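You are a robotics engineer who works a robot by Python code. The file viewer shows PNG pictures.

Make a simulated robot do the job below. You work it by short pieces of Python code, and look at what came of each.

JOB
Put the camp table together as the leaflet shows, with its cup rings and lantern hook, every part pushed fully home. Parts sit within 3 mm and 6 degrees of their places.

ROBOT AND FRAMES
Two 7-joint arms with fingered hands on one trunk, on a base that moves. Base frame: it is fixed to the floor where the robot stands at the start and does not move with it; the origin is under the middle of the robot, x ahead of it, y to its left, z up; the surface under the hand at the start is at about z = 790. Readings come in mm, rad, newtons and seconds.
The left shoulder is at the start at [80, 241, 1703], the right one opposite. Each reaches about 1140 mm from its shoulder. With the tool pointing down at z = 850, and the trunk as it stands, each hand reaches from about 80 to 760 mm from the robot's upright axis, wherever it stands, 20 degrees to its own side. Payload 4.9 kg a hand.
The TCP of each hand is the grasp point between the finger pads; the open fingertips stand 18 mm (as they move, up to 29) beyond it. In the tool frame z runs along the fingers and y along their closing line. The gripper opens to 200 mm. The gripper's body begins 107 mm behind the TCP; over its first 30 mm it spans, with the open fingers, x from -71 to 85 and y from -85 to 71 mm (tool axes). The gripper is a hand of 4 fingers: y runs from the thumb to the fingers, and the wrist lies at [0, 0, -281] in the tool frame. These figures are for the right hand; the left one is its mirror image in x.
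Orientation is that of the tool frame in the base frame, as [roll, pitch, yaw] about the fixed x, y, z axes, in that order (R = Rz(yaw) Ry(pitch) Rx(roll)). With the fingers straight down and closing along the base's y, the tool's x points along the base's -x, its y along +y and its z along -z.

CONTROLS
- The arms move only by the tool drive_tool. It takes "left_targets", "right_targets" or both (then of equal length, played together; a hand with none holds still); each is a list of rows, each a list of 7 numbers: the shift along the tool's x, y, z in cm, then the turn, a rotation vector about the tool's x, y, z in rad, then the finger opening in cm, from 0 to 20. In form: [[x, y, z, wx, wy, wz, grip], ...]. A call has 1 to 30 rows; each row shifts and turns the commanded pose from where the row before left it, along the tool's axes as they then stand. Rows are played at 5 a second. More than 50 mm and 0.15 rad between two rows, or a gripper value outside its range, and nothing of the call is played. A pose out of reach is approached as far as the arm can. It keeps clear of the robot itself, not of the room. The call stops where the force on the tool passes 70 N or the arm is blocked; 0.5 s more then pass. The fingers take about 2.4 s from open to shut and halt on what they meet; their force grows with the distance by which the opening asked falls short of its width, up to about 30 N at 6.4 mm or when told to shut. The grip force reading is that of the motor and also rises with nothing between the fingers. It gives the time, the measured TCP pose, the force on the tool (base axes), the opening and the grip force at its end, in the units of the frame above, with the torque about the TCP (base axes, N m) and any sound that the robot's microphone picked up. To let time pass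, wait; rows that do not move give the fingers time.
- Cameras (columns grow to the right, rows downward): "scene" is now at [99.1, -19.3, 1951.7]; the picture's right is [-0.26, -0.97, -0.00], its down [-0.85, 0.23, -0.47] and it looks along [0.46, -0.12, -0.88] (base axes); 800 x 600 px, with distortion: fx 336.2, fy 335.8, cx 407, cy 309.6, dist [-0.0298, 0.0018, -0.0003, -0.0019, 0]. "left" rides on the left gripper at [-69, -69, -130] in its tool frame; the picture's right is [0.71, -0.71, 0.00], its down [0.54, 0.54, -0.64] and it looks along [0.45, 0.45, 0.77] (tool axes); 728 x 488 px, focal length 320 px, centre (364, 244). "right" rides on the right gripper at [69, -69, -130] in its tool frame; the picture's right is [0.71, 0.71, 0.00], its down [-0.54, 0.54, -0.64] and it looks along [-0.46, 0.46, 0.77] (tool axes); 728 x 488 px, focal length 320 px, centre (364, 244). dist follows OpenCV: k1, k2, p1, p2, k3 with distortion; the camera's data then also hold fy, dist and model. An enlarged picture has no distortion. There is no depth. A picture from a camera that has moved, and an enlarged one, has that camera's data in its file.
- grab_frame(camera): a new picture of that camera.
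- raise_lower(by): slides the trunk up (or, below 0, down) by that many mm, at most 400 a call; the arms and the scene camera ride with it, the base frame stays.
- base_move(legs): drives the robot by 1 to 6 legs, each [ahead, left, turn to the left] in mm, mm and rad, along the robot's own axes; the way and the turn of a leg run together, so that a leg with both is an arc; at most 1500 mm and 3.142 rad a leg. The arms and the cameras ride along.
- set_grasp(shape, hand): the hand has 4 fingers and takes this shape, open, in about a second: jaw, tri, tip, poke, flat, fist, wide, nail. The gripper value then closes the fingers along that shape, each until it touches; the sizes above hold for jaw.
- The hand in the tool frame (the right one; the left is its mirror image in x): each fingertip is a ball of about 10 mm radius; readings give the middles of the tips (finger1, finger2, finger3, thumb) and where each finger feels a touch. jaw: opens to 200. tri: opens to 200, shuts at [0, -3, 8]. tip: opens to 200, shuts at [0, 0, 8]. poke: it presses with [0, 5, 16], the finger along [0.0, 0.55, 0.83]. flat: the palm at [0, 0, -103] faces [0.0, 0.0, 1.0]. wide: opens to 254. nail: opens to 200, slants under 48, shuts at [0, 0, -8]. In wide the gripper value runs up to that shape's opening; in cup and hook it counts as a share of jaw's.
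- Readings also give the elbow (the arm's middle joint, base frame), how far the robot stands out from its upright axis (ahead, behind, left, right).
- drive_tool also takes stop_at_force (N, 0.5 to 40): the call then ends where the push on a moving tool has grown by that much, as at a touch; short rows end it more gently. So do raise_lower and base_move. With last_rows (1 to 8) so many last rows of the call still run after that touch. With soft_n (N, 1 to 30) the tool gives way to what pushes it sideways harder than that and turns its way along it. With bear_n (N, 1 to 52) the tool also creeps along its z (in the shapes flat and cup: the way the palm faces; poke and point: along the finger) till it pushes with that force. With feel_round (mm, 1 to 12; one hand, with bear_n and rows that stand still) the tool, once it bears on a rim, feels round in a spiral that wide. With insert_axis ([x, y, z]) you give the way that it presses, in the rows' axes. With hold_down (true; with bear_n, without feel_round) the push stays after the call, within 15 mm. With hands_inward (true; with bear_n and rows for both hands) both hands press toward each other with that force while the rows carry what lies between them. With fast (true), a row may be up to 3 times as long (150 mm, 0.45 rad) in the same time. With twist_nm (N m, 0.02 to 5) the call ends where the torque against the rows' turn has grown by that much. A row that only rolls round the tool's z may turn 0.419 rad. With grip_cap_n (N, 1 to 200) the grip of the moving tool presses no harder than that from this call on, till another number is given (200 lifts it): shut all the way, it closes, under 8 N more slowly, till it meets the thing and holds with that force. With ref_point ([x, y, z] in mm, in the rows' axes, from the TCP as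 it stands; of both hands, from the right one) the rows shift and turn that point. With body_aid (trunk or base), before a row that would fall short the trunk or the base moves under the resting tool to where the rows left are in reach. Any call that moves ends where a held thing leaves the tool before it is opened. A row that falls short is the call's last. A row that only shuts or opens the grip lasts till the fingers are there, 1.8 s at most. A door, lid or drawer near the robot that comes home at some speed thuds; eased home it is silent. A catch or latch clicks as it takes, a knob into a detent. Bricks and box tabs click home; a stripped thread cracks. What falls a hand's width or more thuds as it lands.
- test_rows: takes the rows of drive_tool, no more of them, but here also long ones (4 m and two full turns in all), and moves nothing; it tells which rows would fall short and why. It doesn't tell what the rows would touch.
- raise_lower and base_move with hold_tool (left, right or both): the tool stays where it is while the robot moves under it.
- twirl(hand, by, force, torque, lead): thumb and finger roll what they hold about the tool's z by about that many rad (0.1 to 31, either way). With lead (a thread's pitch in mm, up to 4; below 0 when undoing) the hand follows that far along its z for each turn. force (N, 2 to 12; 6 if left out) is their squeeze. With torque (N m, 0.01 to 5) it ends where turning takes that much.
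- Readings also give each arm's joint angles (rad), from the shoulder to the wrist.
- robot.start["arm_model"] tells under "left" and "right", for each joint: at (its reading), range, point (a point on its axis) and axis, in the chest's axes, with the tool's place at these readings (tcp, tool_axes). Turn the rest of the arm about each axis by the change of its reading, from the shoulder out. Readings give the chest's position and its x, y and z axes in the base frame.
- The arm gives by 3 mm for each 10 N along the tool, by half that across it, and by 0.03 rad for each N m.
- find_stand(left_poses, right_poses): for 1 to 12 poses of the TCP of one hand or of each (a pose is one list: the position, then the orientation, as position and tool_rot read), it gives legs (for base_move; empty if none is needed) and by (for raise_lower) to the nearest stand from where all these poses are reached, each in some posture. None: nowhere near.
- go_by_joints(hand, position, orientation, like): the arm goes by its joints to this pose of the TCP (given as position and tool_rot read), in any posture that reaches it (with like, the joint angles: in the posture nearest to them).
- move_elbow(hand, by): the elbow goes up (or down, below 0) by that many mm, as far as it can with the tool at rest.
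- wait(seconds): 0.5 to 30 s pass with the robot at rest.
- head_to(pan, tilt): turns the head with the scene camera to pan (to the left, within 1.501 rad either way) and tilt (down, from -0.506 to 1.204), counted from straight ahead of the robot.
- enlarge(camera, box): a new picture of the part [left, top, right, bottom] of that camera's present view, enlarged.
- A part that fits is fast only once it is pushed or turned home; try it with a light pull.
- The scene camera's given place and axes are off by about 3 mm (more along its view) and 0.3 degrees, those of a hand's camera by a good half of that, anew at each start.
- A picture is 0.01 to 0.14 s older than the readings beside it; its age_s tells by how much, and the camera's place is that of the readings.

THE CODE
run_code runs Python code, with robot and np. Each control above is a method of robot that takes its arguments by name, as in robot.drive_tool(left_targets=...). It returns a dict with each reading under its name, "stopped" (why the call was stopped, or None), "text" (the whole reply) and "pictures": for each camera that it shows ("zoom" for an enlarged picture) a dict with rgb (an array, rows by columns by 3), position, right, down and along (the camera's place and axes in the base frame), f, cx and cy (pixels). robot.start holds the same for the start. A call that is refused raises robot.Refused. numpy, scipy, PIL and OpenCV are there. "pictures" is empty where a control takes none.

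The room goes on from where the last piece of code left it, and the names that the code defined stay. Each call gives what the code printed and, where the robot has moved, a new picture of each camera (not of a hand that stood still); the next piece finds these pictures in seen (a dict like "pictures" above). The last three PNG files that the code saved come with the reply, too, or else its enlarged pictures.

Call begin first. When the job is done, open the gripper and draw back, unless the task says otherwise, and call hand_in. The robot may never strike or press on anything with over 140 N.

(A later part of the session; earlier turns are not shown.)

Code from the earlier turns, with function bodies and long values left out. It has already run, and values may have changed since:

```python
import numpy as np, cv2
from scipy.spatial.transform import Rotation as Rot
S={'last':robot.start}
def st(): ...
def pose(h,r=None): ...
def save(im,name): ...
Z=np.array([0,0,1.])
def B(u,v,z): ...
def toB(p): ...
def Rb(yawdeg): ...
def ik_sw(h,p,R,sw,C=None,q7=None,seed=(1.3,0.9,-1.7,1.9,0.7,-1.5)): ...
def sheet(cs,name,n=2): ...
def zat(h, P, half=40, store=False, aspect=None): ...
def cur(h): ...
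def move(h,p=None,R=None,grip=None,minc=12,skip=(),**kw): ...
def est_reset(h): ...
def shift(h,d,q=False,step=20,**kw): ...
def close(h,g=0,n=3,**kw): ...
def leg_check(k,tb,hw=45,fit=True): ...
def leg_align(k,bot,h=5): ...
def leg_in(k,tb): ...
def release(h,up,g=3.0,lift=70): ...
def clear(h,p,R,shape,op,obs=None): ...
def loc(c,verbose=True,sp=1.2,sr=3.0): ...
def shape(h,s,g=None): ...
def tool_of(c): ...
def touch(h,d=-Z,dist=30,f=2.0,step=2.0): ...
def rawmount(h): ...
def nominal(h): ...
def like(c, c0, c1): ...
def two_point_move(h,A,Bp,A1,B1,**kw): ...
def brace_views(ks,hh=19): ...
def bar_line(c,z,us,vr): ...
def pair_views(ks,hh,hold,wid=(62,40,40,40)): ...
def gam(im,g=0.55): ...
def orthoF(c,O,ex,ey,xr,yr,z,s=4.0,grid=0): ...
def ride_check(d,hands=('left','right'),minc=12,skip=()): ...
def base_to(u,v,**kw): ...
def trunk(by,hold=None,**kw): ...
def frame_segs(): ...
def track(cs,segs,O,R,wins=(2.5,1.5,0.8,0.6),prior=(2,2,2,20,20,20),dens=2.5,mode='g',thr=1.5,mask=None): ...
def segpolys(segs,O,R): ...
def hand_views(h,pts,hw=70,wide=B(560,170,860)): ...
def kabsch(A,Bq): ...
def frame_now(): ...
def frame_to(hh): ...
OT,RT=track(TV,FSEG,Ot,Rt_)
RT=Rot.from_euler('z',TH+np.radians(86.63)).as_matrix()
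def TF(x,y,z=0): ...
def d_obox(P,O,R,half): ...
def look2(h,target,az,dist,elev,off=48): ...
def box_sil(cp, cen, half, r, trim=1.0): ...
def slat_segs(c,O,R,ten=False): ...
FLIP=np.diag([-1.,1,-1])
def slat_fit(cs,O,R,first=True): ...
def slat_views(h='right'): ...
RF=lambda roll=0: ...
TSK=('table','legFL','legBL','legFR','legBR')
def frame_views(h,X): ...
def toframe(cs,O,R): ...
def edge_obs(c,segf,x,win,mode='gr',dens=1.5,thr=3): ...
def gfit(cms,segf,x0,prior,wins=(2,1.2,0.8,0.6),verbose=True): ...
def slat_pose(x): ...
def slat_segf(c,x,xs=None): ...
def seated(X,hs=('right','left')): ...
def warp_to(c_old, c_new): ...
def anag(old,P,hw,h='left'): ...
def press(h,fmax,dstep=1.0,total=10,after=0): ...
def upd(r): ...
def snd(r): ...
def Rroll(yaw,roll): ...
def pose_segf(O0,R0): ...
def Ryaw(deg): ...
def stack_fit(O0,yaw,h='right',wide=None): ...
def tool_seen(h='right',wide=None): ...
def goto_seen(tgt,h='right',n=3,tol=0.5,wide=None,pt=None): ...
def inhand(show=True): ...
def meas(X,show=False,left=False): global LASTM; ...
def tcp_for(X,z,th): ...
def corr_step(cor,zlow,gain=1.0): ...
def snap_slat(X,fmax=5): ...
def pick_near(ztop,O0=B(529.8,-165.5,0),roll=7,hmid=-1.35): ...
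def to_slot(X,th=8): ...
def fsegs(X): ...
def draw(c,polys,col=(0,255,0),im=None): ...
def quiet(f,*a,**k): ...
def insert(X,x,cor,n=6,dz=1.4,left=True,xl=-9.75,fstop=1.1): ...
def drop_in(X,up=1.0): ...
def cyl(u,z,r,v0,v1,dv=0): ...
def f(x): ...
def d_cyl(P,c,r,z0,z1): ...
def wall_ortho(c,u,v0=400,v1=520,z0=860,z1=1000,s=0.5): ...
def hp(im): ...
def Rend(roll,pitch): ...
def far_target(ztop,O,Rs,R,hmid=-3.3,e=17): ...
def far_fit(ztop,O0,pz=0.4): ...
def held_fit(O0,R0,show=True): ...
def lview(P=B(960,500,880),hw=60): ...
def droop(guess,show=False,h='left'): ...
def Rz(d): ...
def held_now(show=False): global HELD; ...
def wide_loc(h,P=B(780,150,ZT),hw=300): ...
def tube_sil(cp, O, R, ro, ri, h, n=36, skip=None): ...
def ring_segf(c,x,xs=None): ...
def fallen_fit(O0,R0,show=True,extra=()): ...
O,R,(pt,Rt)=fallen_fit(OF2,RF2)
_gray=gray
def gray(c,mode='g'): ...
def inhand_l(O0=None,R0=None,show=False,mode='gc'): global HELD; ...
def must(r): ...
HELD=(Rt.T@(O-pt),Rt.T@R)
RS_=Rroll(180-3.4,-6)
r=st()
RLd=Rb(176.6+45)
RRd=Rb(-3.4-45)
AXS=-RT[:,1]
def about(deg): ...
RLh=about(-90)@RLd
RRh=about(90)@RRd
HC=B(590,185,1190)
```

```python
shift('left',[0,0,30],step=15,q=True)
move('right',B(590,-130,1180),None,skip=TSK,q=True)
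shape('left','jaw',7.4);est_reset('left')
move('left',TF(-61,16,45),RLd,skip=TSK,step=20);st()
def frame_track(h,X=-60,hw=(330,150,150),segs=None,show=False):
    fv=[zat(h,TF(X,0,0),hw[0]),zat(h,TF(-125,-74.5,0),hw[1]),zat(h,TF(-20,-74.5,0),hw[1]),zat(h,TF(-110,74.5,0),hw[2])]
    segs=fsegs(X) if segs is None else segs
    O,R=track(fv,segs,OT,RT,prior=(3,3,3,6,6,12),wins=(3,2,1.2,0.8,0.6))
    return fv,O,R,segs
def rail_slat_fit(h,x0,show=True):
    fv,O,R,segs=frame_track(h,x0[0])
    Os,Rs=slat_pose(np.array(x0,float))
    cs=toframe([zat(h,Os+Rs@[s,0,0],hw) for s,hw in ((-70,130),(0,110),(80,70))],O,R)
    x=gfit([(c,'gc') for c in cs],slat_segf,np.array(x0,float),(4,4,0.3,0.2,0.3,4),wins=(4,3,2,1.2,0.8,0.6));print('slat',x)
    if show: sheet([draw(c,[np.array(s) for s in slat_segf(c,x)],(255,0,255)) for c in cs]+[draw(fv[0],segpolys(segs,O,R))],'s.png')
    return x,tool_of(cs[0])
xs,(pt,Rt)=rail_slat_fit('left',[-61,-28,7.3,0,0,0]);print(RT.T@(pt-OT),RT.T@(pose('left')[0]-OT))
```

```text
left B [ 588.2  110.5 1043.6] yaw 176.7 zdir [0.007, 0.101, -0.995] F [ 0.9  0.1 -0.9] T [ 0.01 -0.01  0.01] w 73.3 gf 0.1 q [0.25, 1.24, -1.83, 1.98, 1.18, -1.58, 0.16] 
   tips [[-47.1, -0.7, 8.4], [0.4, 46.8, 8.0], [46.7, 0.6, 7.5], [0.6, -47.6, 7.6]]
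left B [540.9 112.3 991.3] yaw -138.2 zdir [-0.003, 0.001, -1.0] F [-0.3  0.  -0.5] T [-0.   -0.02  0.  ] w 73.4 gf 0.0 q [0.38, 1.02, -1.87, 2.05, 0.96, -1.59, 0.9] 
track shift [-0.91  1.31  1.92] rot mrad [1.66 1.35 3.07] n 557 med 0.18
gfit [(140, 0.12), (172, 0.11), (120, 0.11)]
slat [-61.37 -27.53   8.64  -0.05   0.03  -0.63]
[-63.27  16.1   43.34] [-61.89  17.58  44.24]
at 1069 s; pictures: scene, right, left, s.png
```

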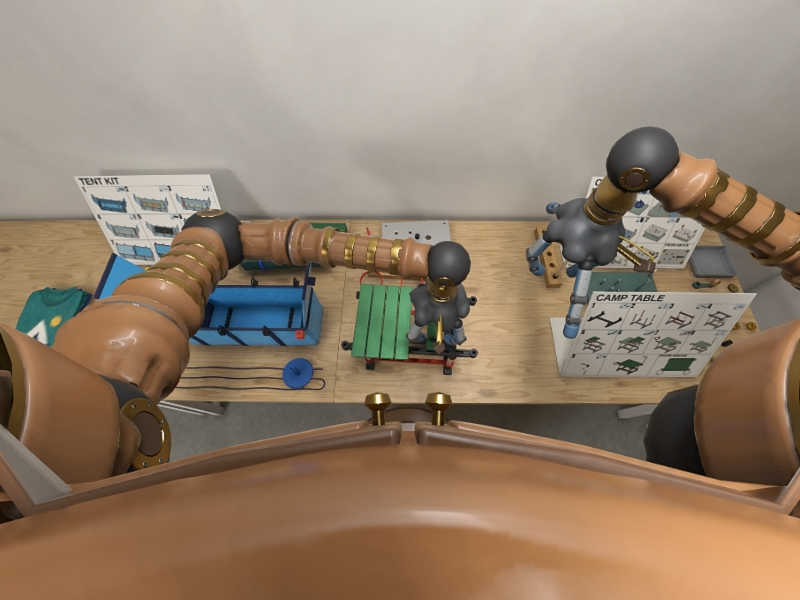

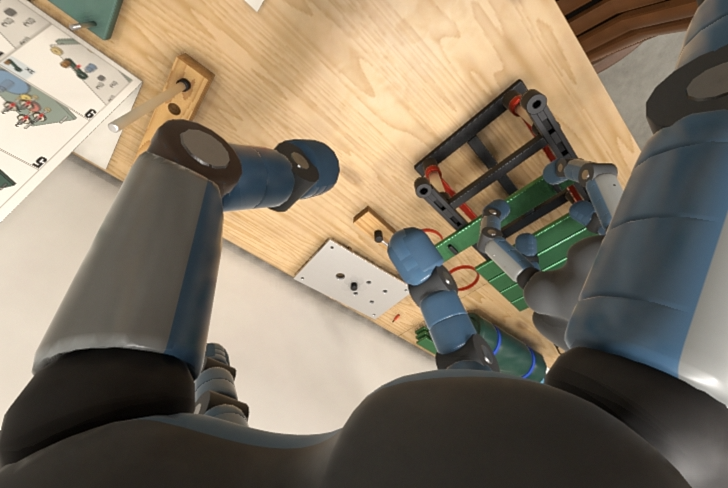

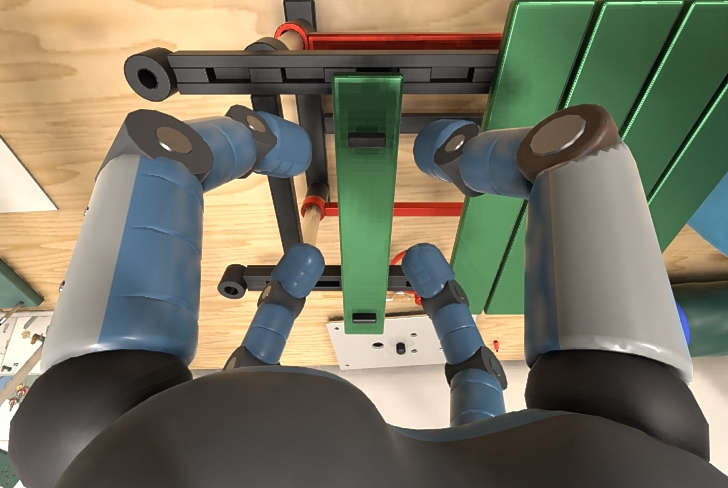

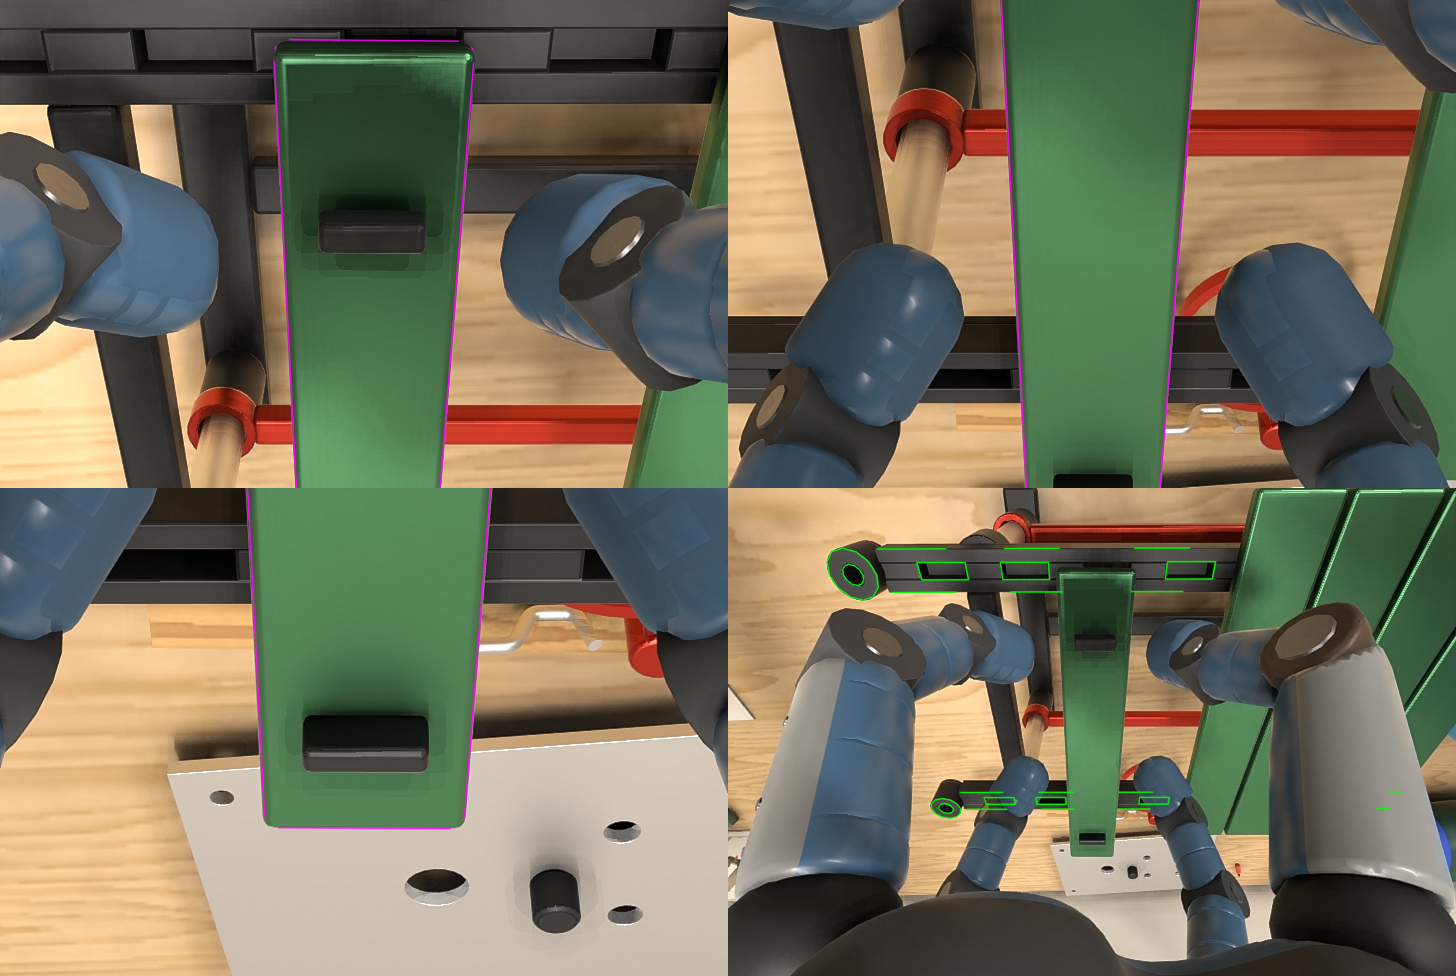

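```python
close('left',6.8,2)
tg=TF(xs[0]+0.4,xs[1]+44,11.0)
shift('left',tg+Z*12-pt,step=8,q=True);st()
xs2,(pt,Rt)=rail_slat_fit('left',[xs[0],xs[1],8.0,0,0,xs[5]],False)
r=shift('left',tg-pt,step=3,stop_at_force=1.5);st()
xs2,(pt,Rt)=rail_slat_fit('left',[xs[0],xs[1],8.0,0,0,xs[5]],False);print('err',RT.T@(tg-pt))
if np.linalg.norm(tg-pt)>1.0:
    shift('left',tg-pt,step=3,q=True);st();xs2,(pt,Rt)=rail_slat_fit('left',[xs[0],xs[1],8.0,0,0,xs[5]],False);print('err',RT.T@(tg-pt))
r=close('left',3.6,3,grip_cap_n=12);print(r.get('left_touch'))
must(shift('left',[0,0,10],step=4));r=st();print(r.get('left_touch'),r['left_fingertips'])
Os,Rs=slat_pose(xs2);HELD=(Rt.T@(Os-pt),Rt.T@Rs);print(HELD[0])
inhand_l(show=True)
```

```text
left B [541.2 112.3 991.4] yaw -138.4 zdir [-0.003, 0.001, -1.0] F [ 0.7  0.1 -0.2] T [ 0.    0.   -0.02] w 67.1 gf 0.1 q [0.38, 1.02, -1.87, 2.06, 0.96, -1.59, 0.9] 
   tips [[-42.9, 0.2, 8.1], [0.6, 41.5, 8.0], [41.3, -0.1, 7.8], [0.2, -43.2, 8.6]]
track shift [-0.64  1.49  0.33] rot mrad [2.36 0.7  2.55] n 539 med 0.22
gfit [(137, 0.08), (171, 0.08), (119, 0.08)]
slat [-61.3  -27.39   8.84   0.     0.03  -0.59]
left B [541.2 114.6 959.6] yaw -138.4 zdir [-0.003, 0.001, -1.0] F [-1.  -0.3 -0.4] T [ 0.   -0.01 -0.02] w 67.5 gf 0.1 q [0.39, 0.99, -1.91, 2.01, 0.91, -1.55, 0.88] 
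track shift [-1.2   1.    1.14] rot mrad [0.49 0.93 3.84] n 509 med 0.17
gfit [(135, 0.08), (173, 0.08), (121, 0.04)]
slat [-61.36 -27.42   8.81   0.09   0.01  -0.66]
err [-0.09 -0.26 -0.01]
left B [540.1 115.2 960.5] yaw -138.4 zdir [-0.003, 0.001, -1.0] F [ 0.1  0.3 -0.5] T [-0.02  0.    0.03] w 53.8 gf 12.2 q [0.39, 0.99, -1.91, 2.01, 0.91, -1.55, 0.88] 
   tips [[-33.7, 1.3, 7.1], [-0.8, 33.9, 7.5], [33.5, -2.1, 7.1], [-0.4, -34.2, 6.7]]
[[-28.9, -4.2, 7.1], [4.1, 28.5, 7.2], [27.7, 3.5, 6.5], [-4.6, -28.1, 6.7]]
left B [541.4 115.  969.9] yaw -138.4 zdir [-0.003, 0.001, -1.0] F [ 0.6 -0.7  0.4] T [ 0.01 -0.02  0.  ] w 53.7 gf 12.3 q [0.39, 1.0, -1.9, 2.03, 0.92, -1.56, 0.88] 
[[-28.7, -3.5, 6.6], [3.2, 27.8, 6.9], [28.5, 4.6, 6.6], [-5.4, -29.8, 7.1]] [[-33.7, 1.3, 7.1], [-1.0, 32.1, 6.6], [34.4, -1.3, 6.8], [-0.4, -34.2, 6.7]]
[31.02 31.43  2.01]
gfit [(66, 0.04), (144, 0.08), (124, 0.04)]
in tool [31.81 30.93 -1.07] [ -0.53  -0.28 -44.79] world [585.2  111.87 969.98]
at 1076 s; pictures: scene, left, s.png
```

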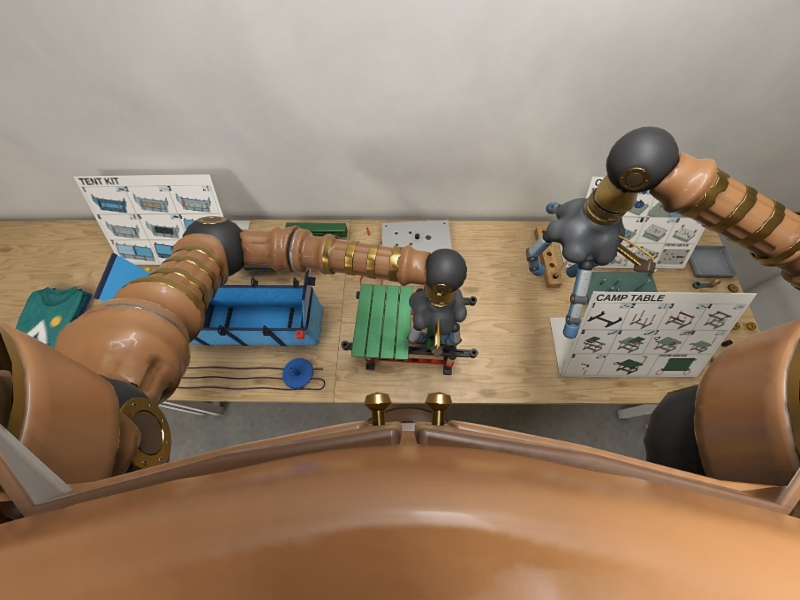

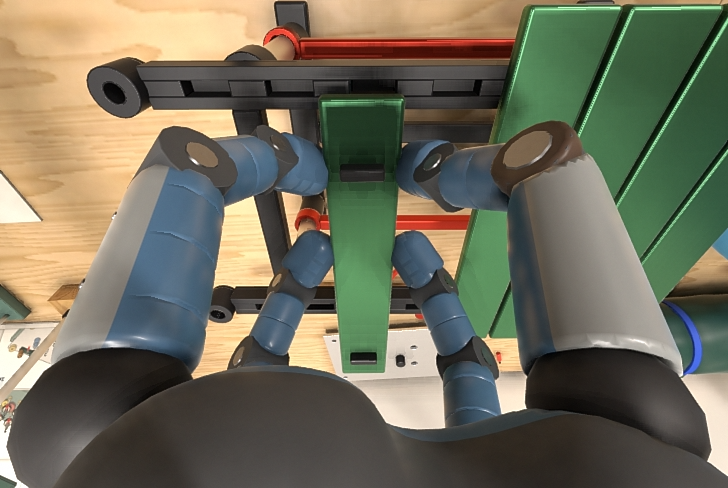

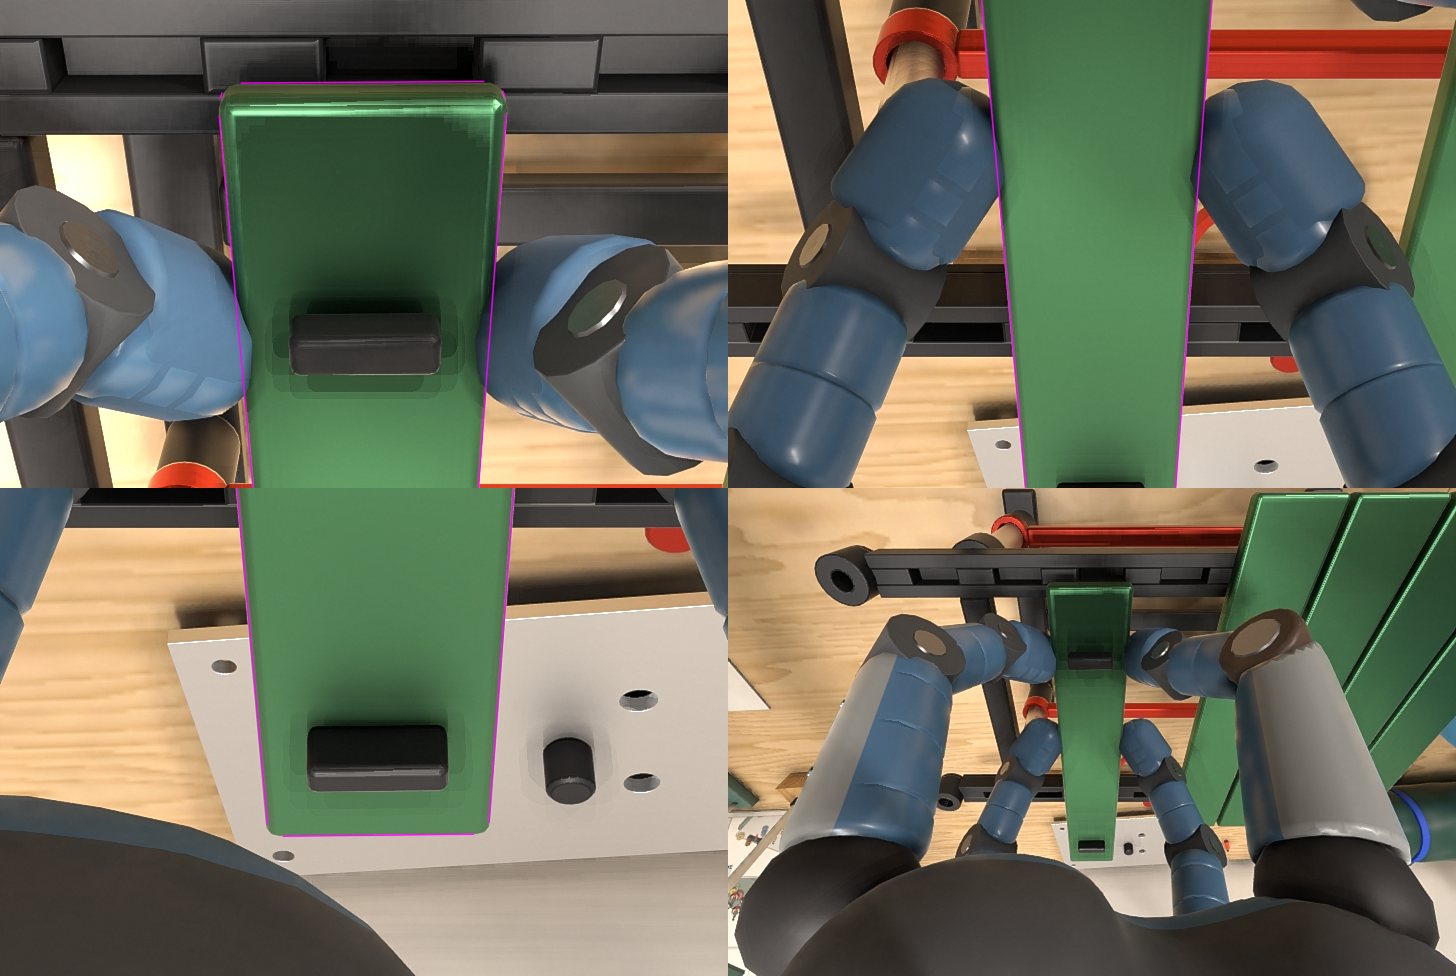

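```python
z0=zat('left',pose('left')[0]+pose('left')[1]@HELD[0],200)
r=upd(robot.wait(seconds=4));print(r.get('left_touch'),r['left_gripper_width'])
inhand_l()
z1=zat('left',pose('left')[0]+pose('left')[1]@HELD[0],205)
w=warp_to(z0,z1);save(np.stack([z0['rgb'].mean(2),w.mean(2),w.mean(2)],2).astype(np.uint8),'a.png')
b=zat('right',TF(-61,10,20),45);save(gam(b['rgb'])[::-1,::-1],'b.png')
```

```text
[[-28.9, -5.3, 7.6], [5.1, 28.6, 6.6], [28.6, 3.5, 7.2], [-5.3, -29.6, 7.0]] 54.3
gfit [(69, 0.07), (152, 0.08), (118, 0.04)]
in tool [32.38 30.86 -0.6 ] [ -0.39   0.18 -44.52] world [585.57 112.3  969.71]
at 1080 s; pictures: scene, a.png, b.png
```

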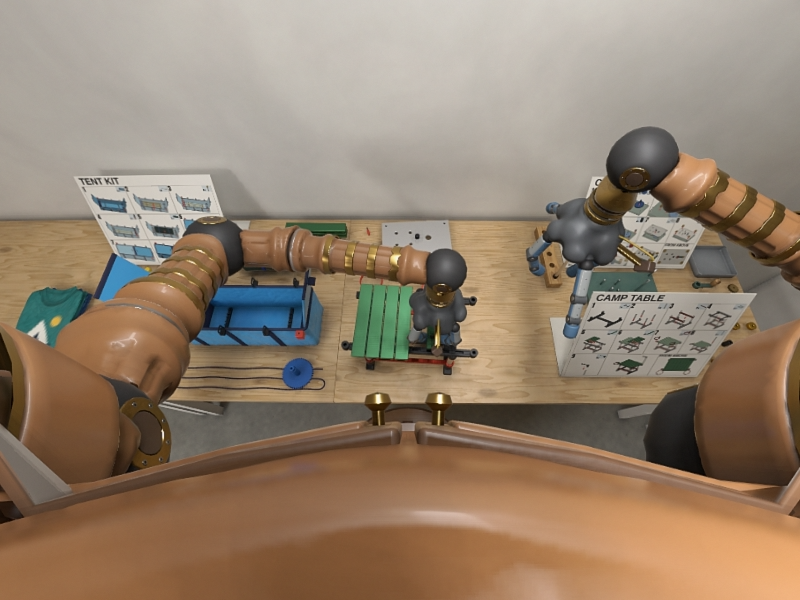

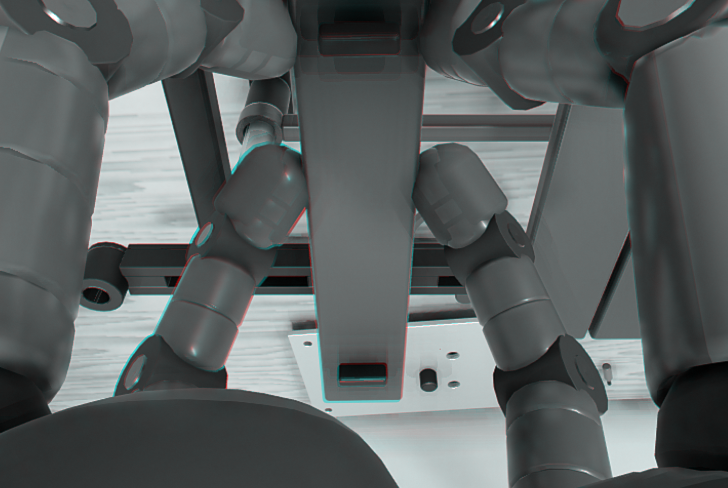

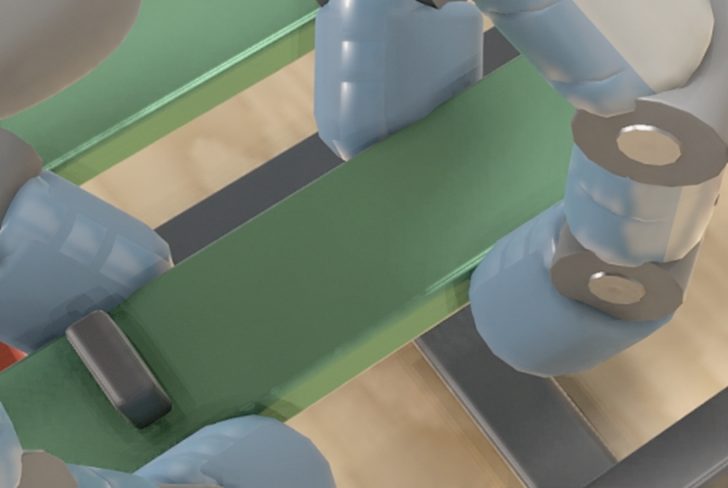

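```python
HC=B(590,175,1190)
pL=HC+AXS*(-44)-RLh[:,2]*4
must(shift('left',[0,0,60],step=12,q=True))
must(move('left',pL,about(-25)@RLd,step=18,astep=0.06,q=True));inhand_l()
must(move('left',pL,RLh,step=18,astep=0.06));st();Oh,Rh=inhand_l()
print(toB(S['last']['left_elbow']))
shape('right','jaw',7.4);est_reset('right')
pR=HC+AXS*44-RRh[:,2]*8
must(move('right',pR-RRh[:,2]*160+Z*10,about(45)@RRd,step=25,astep=0.1))
must(move('right',pR-RRh[:,2]*90,RRh,step=25,astep=0.1));st()
print(toB(S['last']['right_elbow']))
```

```text
gfit [(69, 0.06), (152, 0.04), (120, 0.04)]
in tool [32.36 31.48 -0.62] [ -0.21   0.19 -44.81] world [ 592.34  179.19 1190.49]
left B [ 546.1  182.5 1190.2] yaw -93.7 zdir [-0.061, -0.998, -0.004] F [-0.4  0.9 -1.2] T [ 0.02  0.01 -0.03] w 54.5 gf 12.0 q [1.7, 0.68, -2.13, 2.14, 2.05, -1.0, -0.63] 
gfit [(67, 0.04), (149, 0.04), (119, 0.04)]
in tool [32.19 31.34 -0.72] [ -0.02   0.2  -44.75] world [ 591.11  178.55 1188.37]
[ 213.72  689.51 1171.1 ]
right B [ 590.8 -129.2 1179.3] yaw -3.2 zdir [-0.001, 0.002, -1.0] F [-0.3  0.2  0.4] T [-0.03 -0.03 -0.02] w 75.9 gf 0.2 q [1.35, 1.31, -1.65, 2.42, 1.33, -1.72, -0.45] 
   tips [[45.8, 0.5, 7.9], [-0.2, 46.0, 7.5], [-46.0, -0.1, 8.1], [-0.5, -48.0, 7.9]]
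right B [ 624.5    4.8 1201.6] yaw -58.2 zdir [0.038, 0.707, -0.706] F [ 0.1 -0.2  0.8] T [ 0.01 -0.03 -0.01] w 75.6 gf 0.2 q [1.5, 0.9, -1.57, 2.28, 1.59, -1.43, 0.03] 
right B [ 628.3   74.7 1188.8] yaw -93.2 zdir [0.058, 0.998, -0.002] F [0.3 0.5 0.1] T [-0.01 -0.    0.02] w 75.6 gf 0.0 q [1.8, 0.57, -1.89, 1.99, 2.05, -1.25, -0.59] 
[ 207.21 -295.75 1149.2 ]
at 1098 s; pictures: scene, right, left, 2645_zoom.png, 2647_zoom.png, 2649_zoom.png
```

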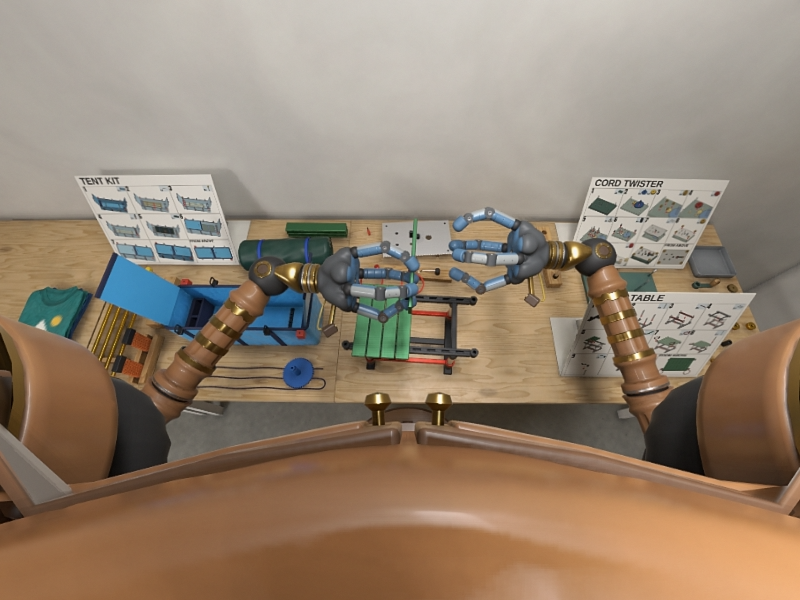

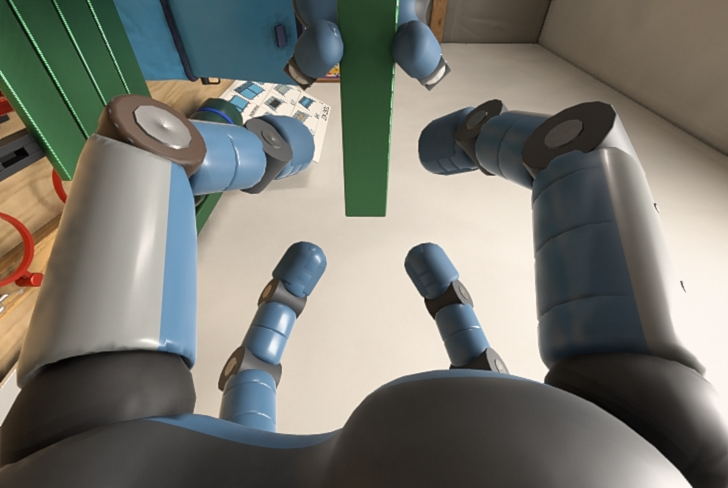

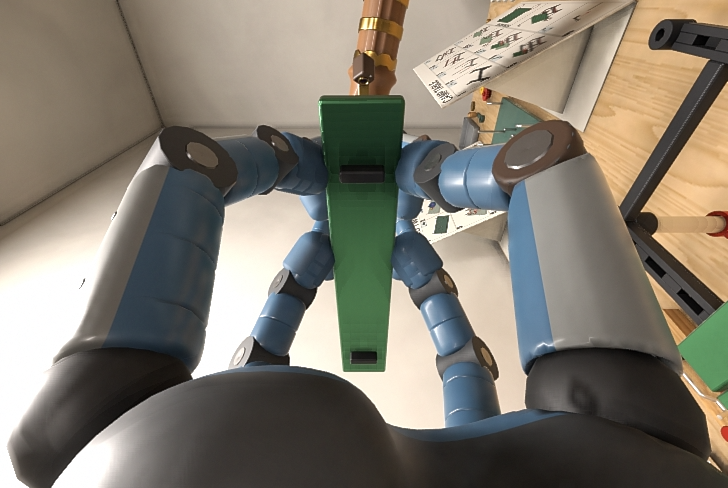

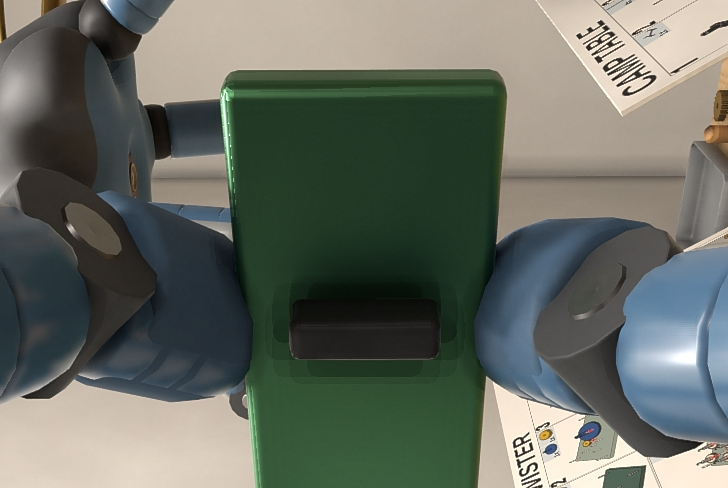

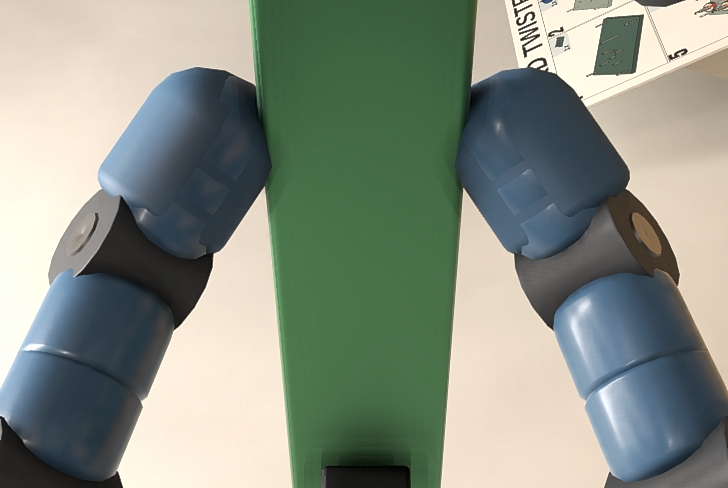

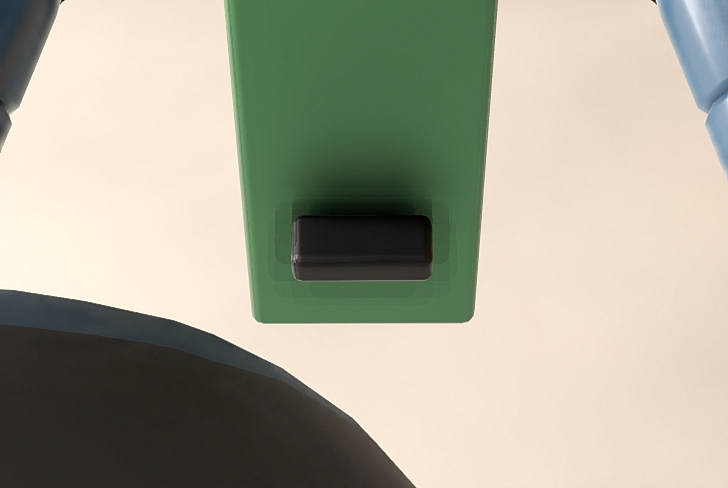

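```python
def fit_r(O0,R0,show=False,mode='gc',prior=(5,5,4,2,2,2)):
    c=cur('right');cs=[zat('right',O0+R0@[s,0,0],hw) for s,hw in ((0,120),(50,90),(95,60))]
    pf,segf=pose_segf(O0,R0)
    x=gfit([(k,mode) for k in cs],segf,np.zeros(6),prior,wins=(4,3,2,1.2,0.8,0.6));O,R=pf(x)
    if show: sheet([draw(k,[np.array(s) for s in segf(k,x)],(255,0,255)) for k in cs]+[c],'s.png')
    return O,R,x,tool_of(c)
def ho_err(show=False):
    Oh,Rh=inhand_l();Ot=Oh-Rh[:,2]*7.2;Rt_=Rh@np.diag([1.,-1,-1])
    O,R,x,(pt,Rt)=fit_r(Ot,Rt_,show);print('right sees offset',x)
    mid=O+R@[45,0,-3.6-1.2]
    return mid-Rt[:,2]*8-pt,R,Rt
e,R,Rt=ho_err();print(toB(e))
shift('right',e-RRh[:,2]*25,step=12,stop_at_force=3);st()
e,R,Rt=ho_err(True);print(toB(e),'angles',Rot.from_matrix((Rt@FLIP).T@R).as_euler('xyz',degrees=True))
save(zat('scene',HC,45)['rgb'],'a.png')
```

```text
gfit [(54, 0.06), (135, 0.05), (119, 0.03)]
in tool [32.21 31.31 -0.77] [  0.14   0.24 -44.69] world [ 592.09  178.45 1189.4 ]
gfit [(85, 0.05), (122, 0.04), (77, 0.03)]
right sees offset [-1.08 -0.01  6.85 -0.2   0.35  0.29]
[ 7.09 85.87  0.21]
right B [ 633.1  135.2 1189.3] yaw -93.0 zdir [0.058, 0.998, -0.006] F [-0.1 -0.4  0. ] T [ 0.    0.   -0.01] w 75.6 gf 0.0 q [1.66, 0.63, -1.94, 2.02, 2.06, -1.05, -0.6] 
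gfit [(57, 0.06), (141, 0.04), (119, 0.04)]
in tool [32.29 31.27 -0.71] [ -0.18   0.13 -44.68] world [ 592.09  178.48 1189.32]
gfit [(69, 0.03), (107, 0.03), (73, 0.01)]
right sees offset [-0.    1.16  4.74 -0.07  0.47  0.32]
[ 0.93 26.92  0.07] angles [-0.01  0.17 44.92]
at 1103 s; pictures: scene, right, s.png, a.png
```

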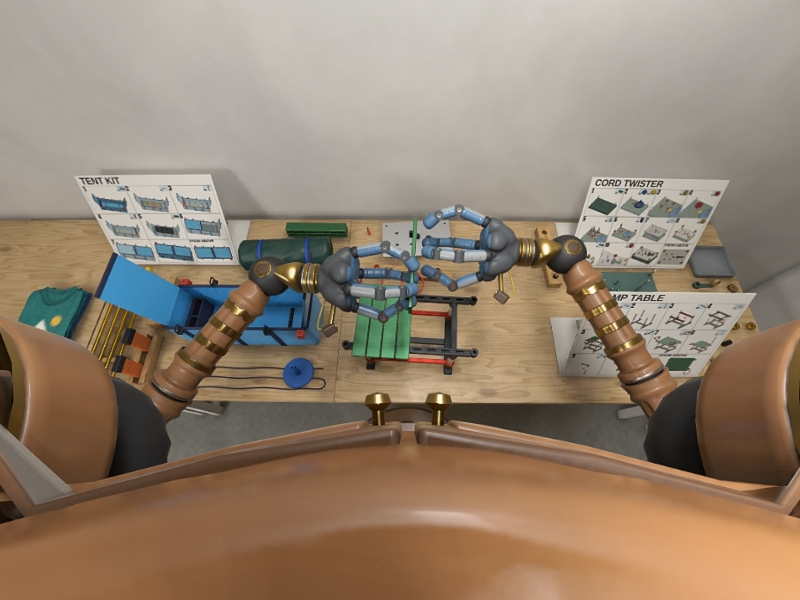

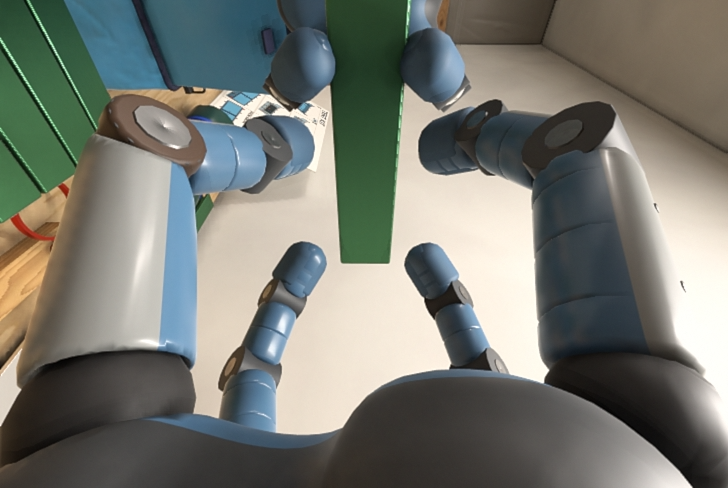

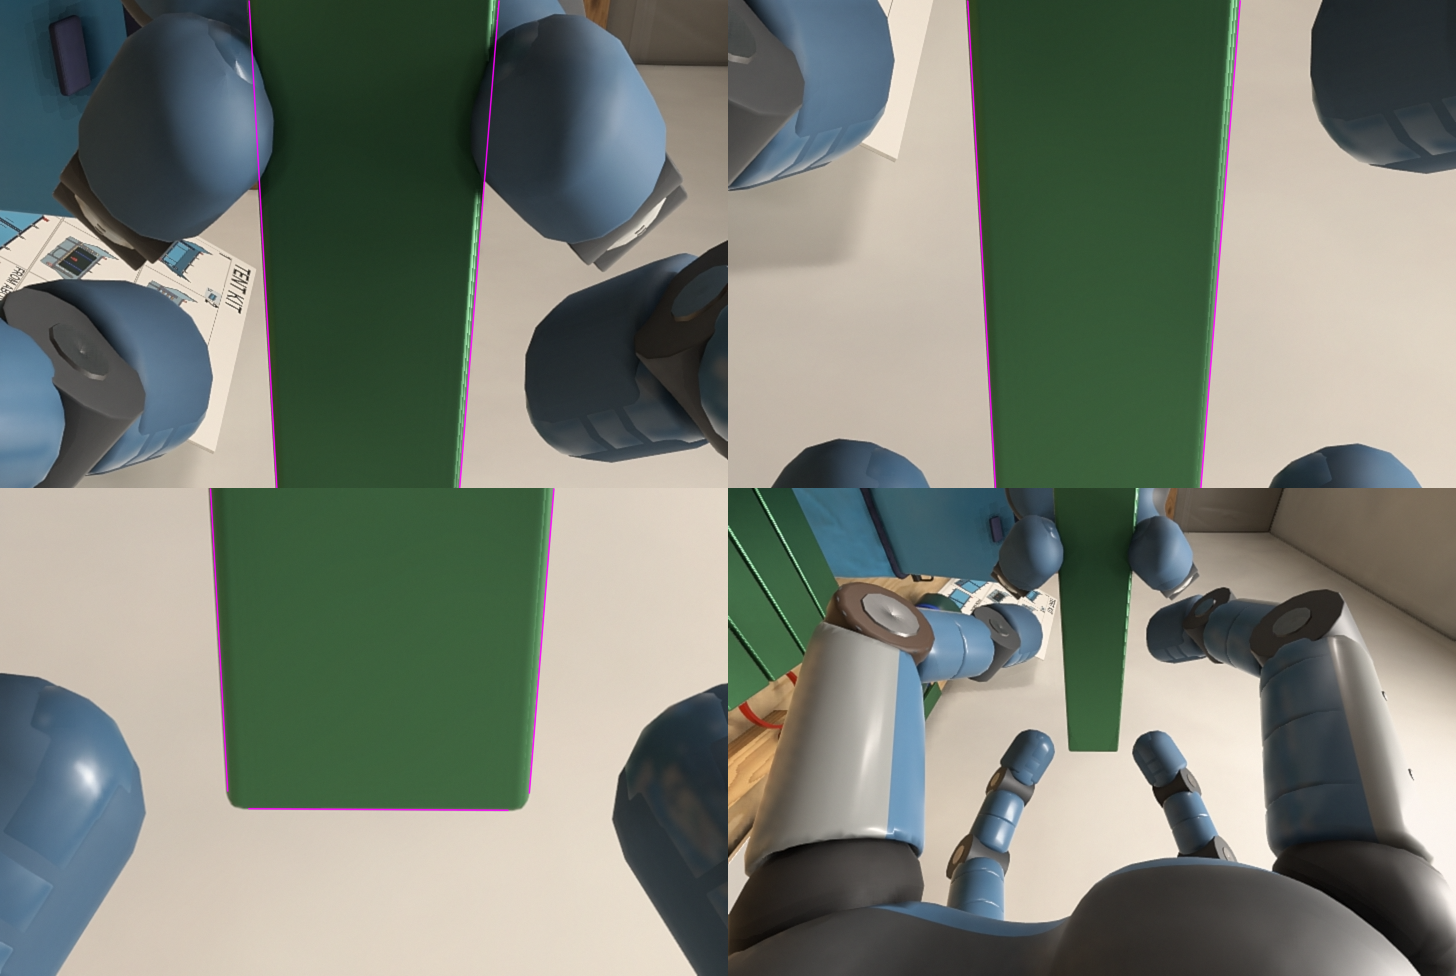

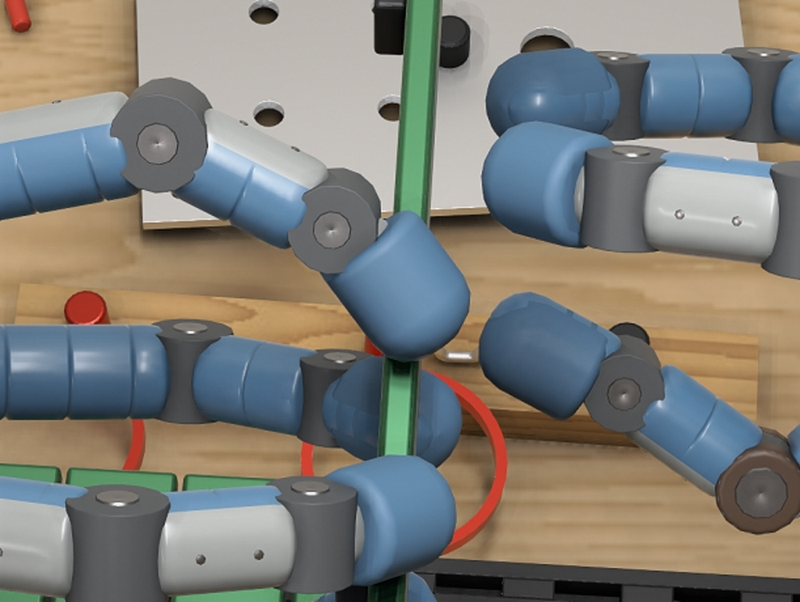

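```python
close('right',7.0,2)
shift('right',e+RRh[:,2]*0.9,step=5,stop_at_force=2.5);r=st();print(r.get('right_touch'))
e,R,Rt=ho_err(True);print(toB(e))
save(zat('scene',HC+AXS*25,40)['rgb'],'a.png')
```

```text
right B [ 633.2  135.1 1189.3] yaw -93.0 zdir [0.058, 0.998, -0.006] F [1.  0.3 0.5] T [-0.02  0.    0.01] w 68.0 gf 0.2 q [1.66, 0.63, -1.94, 2.02, 2.06, -1.05, -0.6] 
   tips [[43.1, -0.2, 7.6], [0.4, 44.2, 7.7], [-44.7, 0.0, 8.5], [0.3, -44.4, 8.7]]
right B [ 635.7  164.4 1190. ] yaw -93.0 zdir [0.058, 0.998, -0.006] F [-0.1 -0.2  0.2] T [ 0.01 -0.03 -0.02] w 69.6 gf 0.0 q [1.62, 0.61, -1.95, 2.03, 2.02, -1.0, -0.58] 
None
gfit [(57, 0.08), (137, 0.04), (119, 0.04)]
in tool [32.29 31.25 -0.75] [ -0.33   0.18 -44.68] world [ 592.01  178.71 1189.22]
gfit [(66, 0.08), (102, 0.04), (73, 0.03)]
right sees offset [-0.55  0.26  4.2   0.06  0.34  0.23]
[ 0.25 -0.64 -0.11]
at 1106 s; pictures: scene, right, s.png, a.png
```

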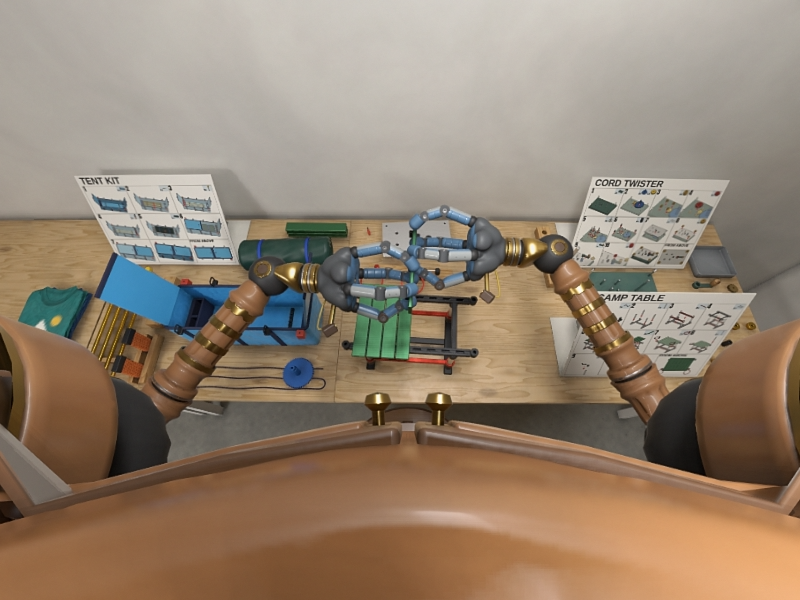

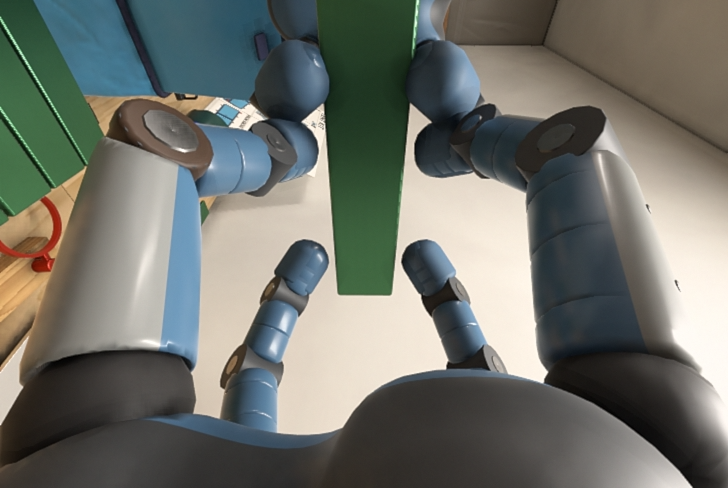

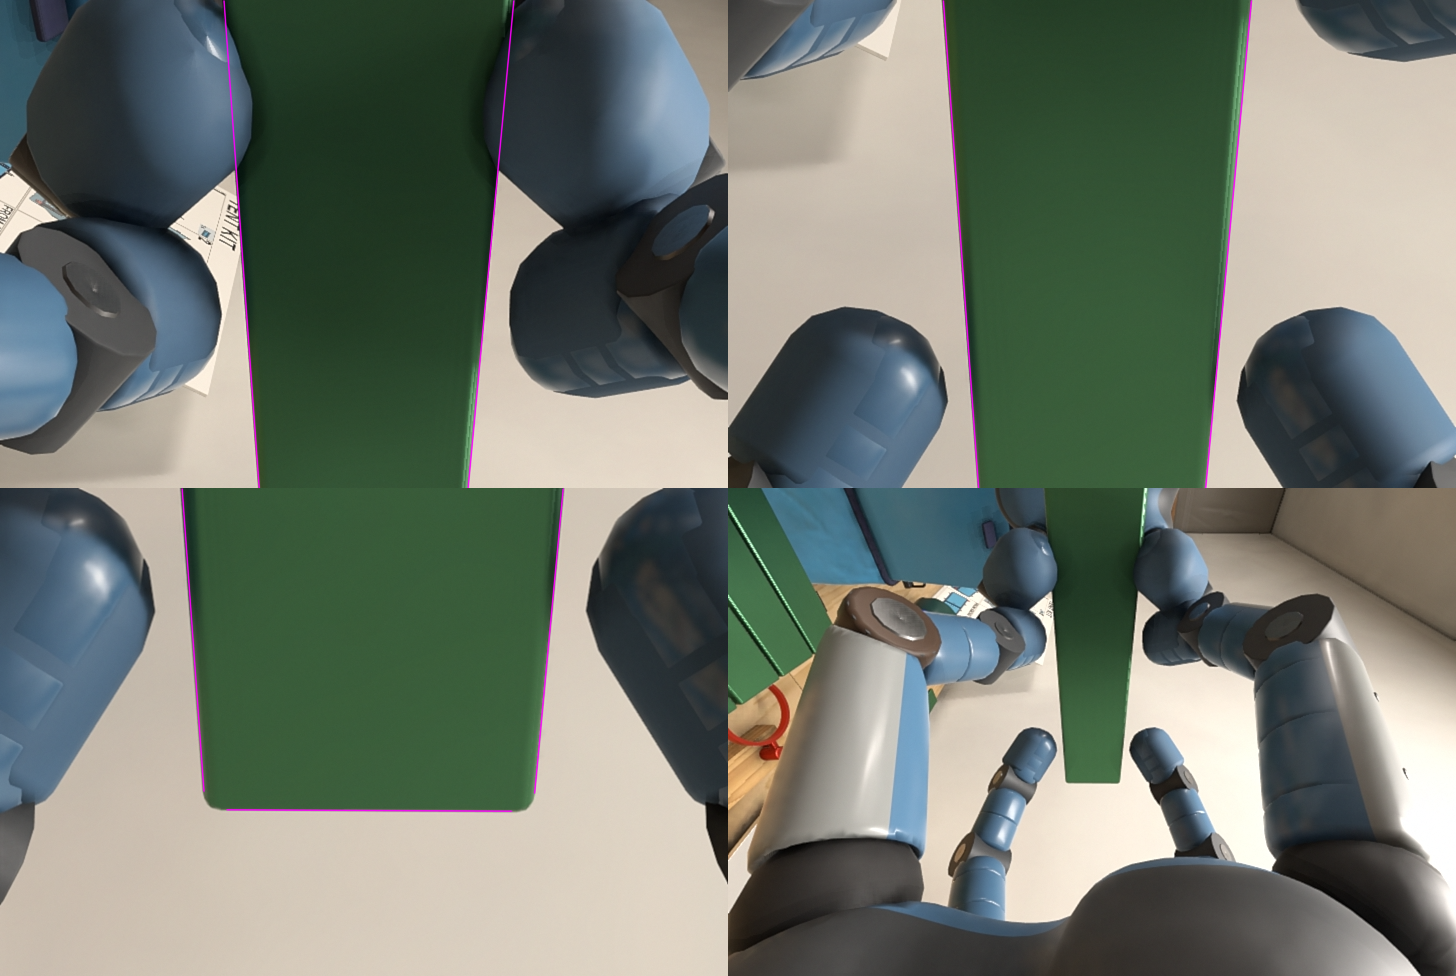

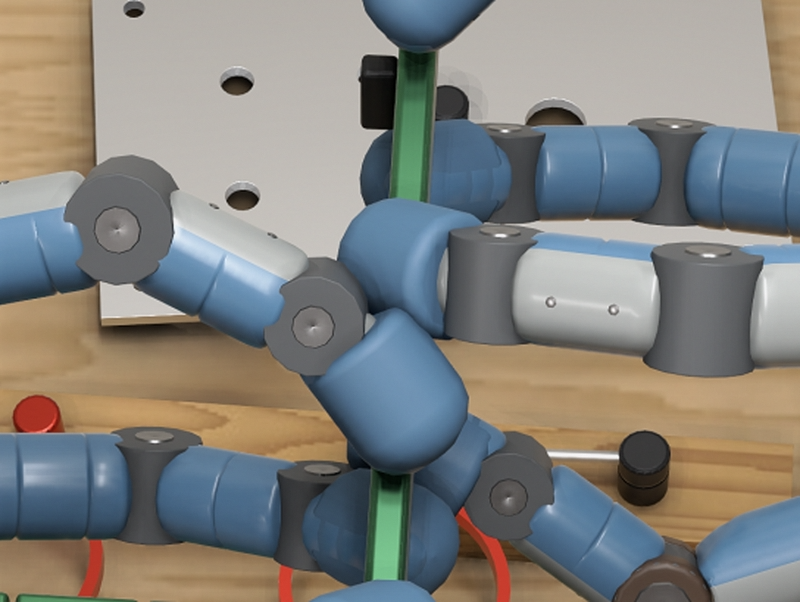

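```python
r=close('right',3.6,3,grip_cap_n=12);t=r.get('right_touch');print(t)
if t and all(k is not None for k in t):
    r=close('left',6.8,3);print(r.get('right_touch'),r.get('left_touch'))
    est_reset('left');shift('left',-RLh[:,2]*30,step=6,q=True)
    shift('left',-RLh[:,2]*70,step=20)
    r=st();print(r.get('right_touch'),r['right_gripper_width'])
    e0=pose('right');Ot=e0[0]+e0[1][:,2]*3-R[:,0]*45
    O,R,x,(pt,Rt)=fit_r(Ot,R,True);HR=(Rt.T@(O-pt),Rt.T@R);print(HR[0])
```

```text
right B [ 635.5  164.6 1189.9] yaw -93.1 zdir [0.059, 0.998, -0.005] F [-1.7  2.3 -0.1] T [ 0.   -0.04 -0.06] w 53.7 gf 12.2 q [1.62, 0.61, -1.95, 2.03, 2.02, -1.0, -0.58] 
   tips [[32.8, 1.6, 6.0], [2.4, 30.7, 5.6], [-32.2, -1.6, 6.1], [0.1, -34.4, 7.2]]
[[28.3, -2.8, 5.6], [-1.3, 26.2, 5.9], [-26.5, 3.5, 6.8], [4.9, -29.0, 7.0]]
left B [ 547.2  180.9 1190.2] yaw -93.3 zdir [-0.06, -0.998, 0.003] F [-0.2  0.  -0.5] T [0. 0. 0.] w 68.0 gf 0.1 q [1.7, 0.68, -2.13, 2.13, 2.05, -1.0, -0.63] 
   tips [[-43.6, 0.2, 8.1], [-0.1, 43.4, 8.6], [44.2, 0.3, 8.0], [0.3, -44.8, 8.5]]
[[27.0, -2.8, 6.3], [-3.1, 26.8, 6.0], [-27.8, 3.4, 6.2], [5.0, -28.7, 7.3]] None
left B [ 551.8  281.4 1190.3] yaw -93.3 zdir [-0.06, -0.998, 0.003] F [-0.2  0.1  0.5] T [0.01 0.01 0.  ] w 67.9 gf 0.0 q [1.74, 0.84, -2.07, 2.08, 2.28, -1.1, -0.78] 
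[[28.5, -3.6, 5.5], [-4.4, 28.0, 6.4], [-29.1, 3.0, 5.5], [4.9, -28.6, 6.4]] 53.6
gfit [(49, 0.04), (60, 0.04), (60, 0.03)]
[ 30.84 -30.27   0.28]
at 1113 s; pictures: scene, right, left, s.png
```

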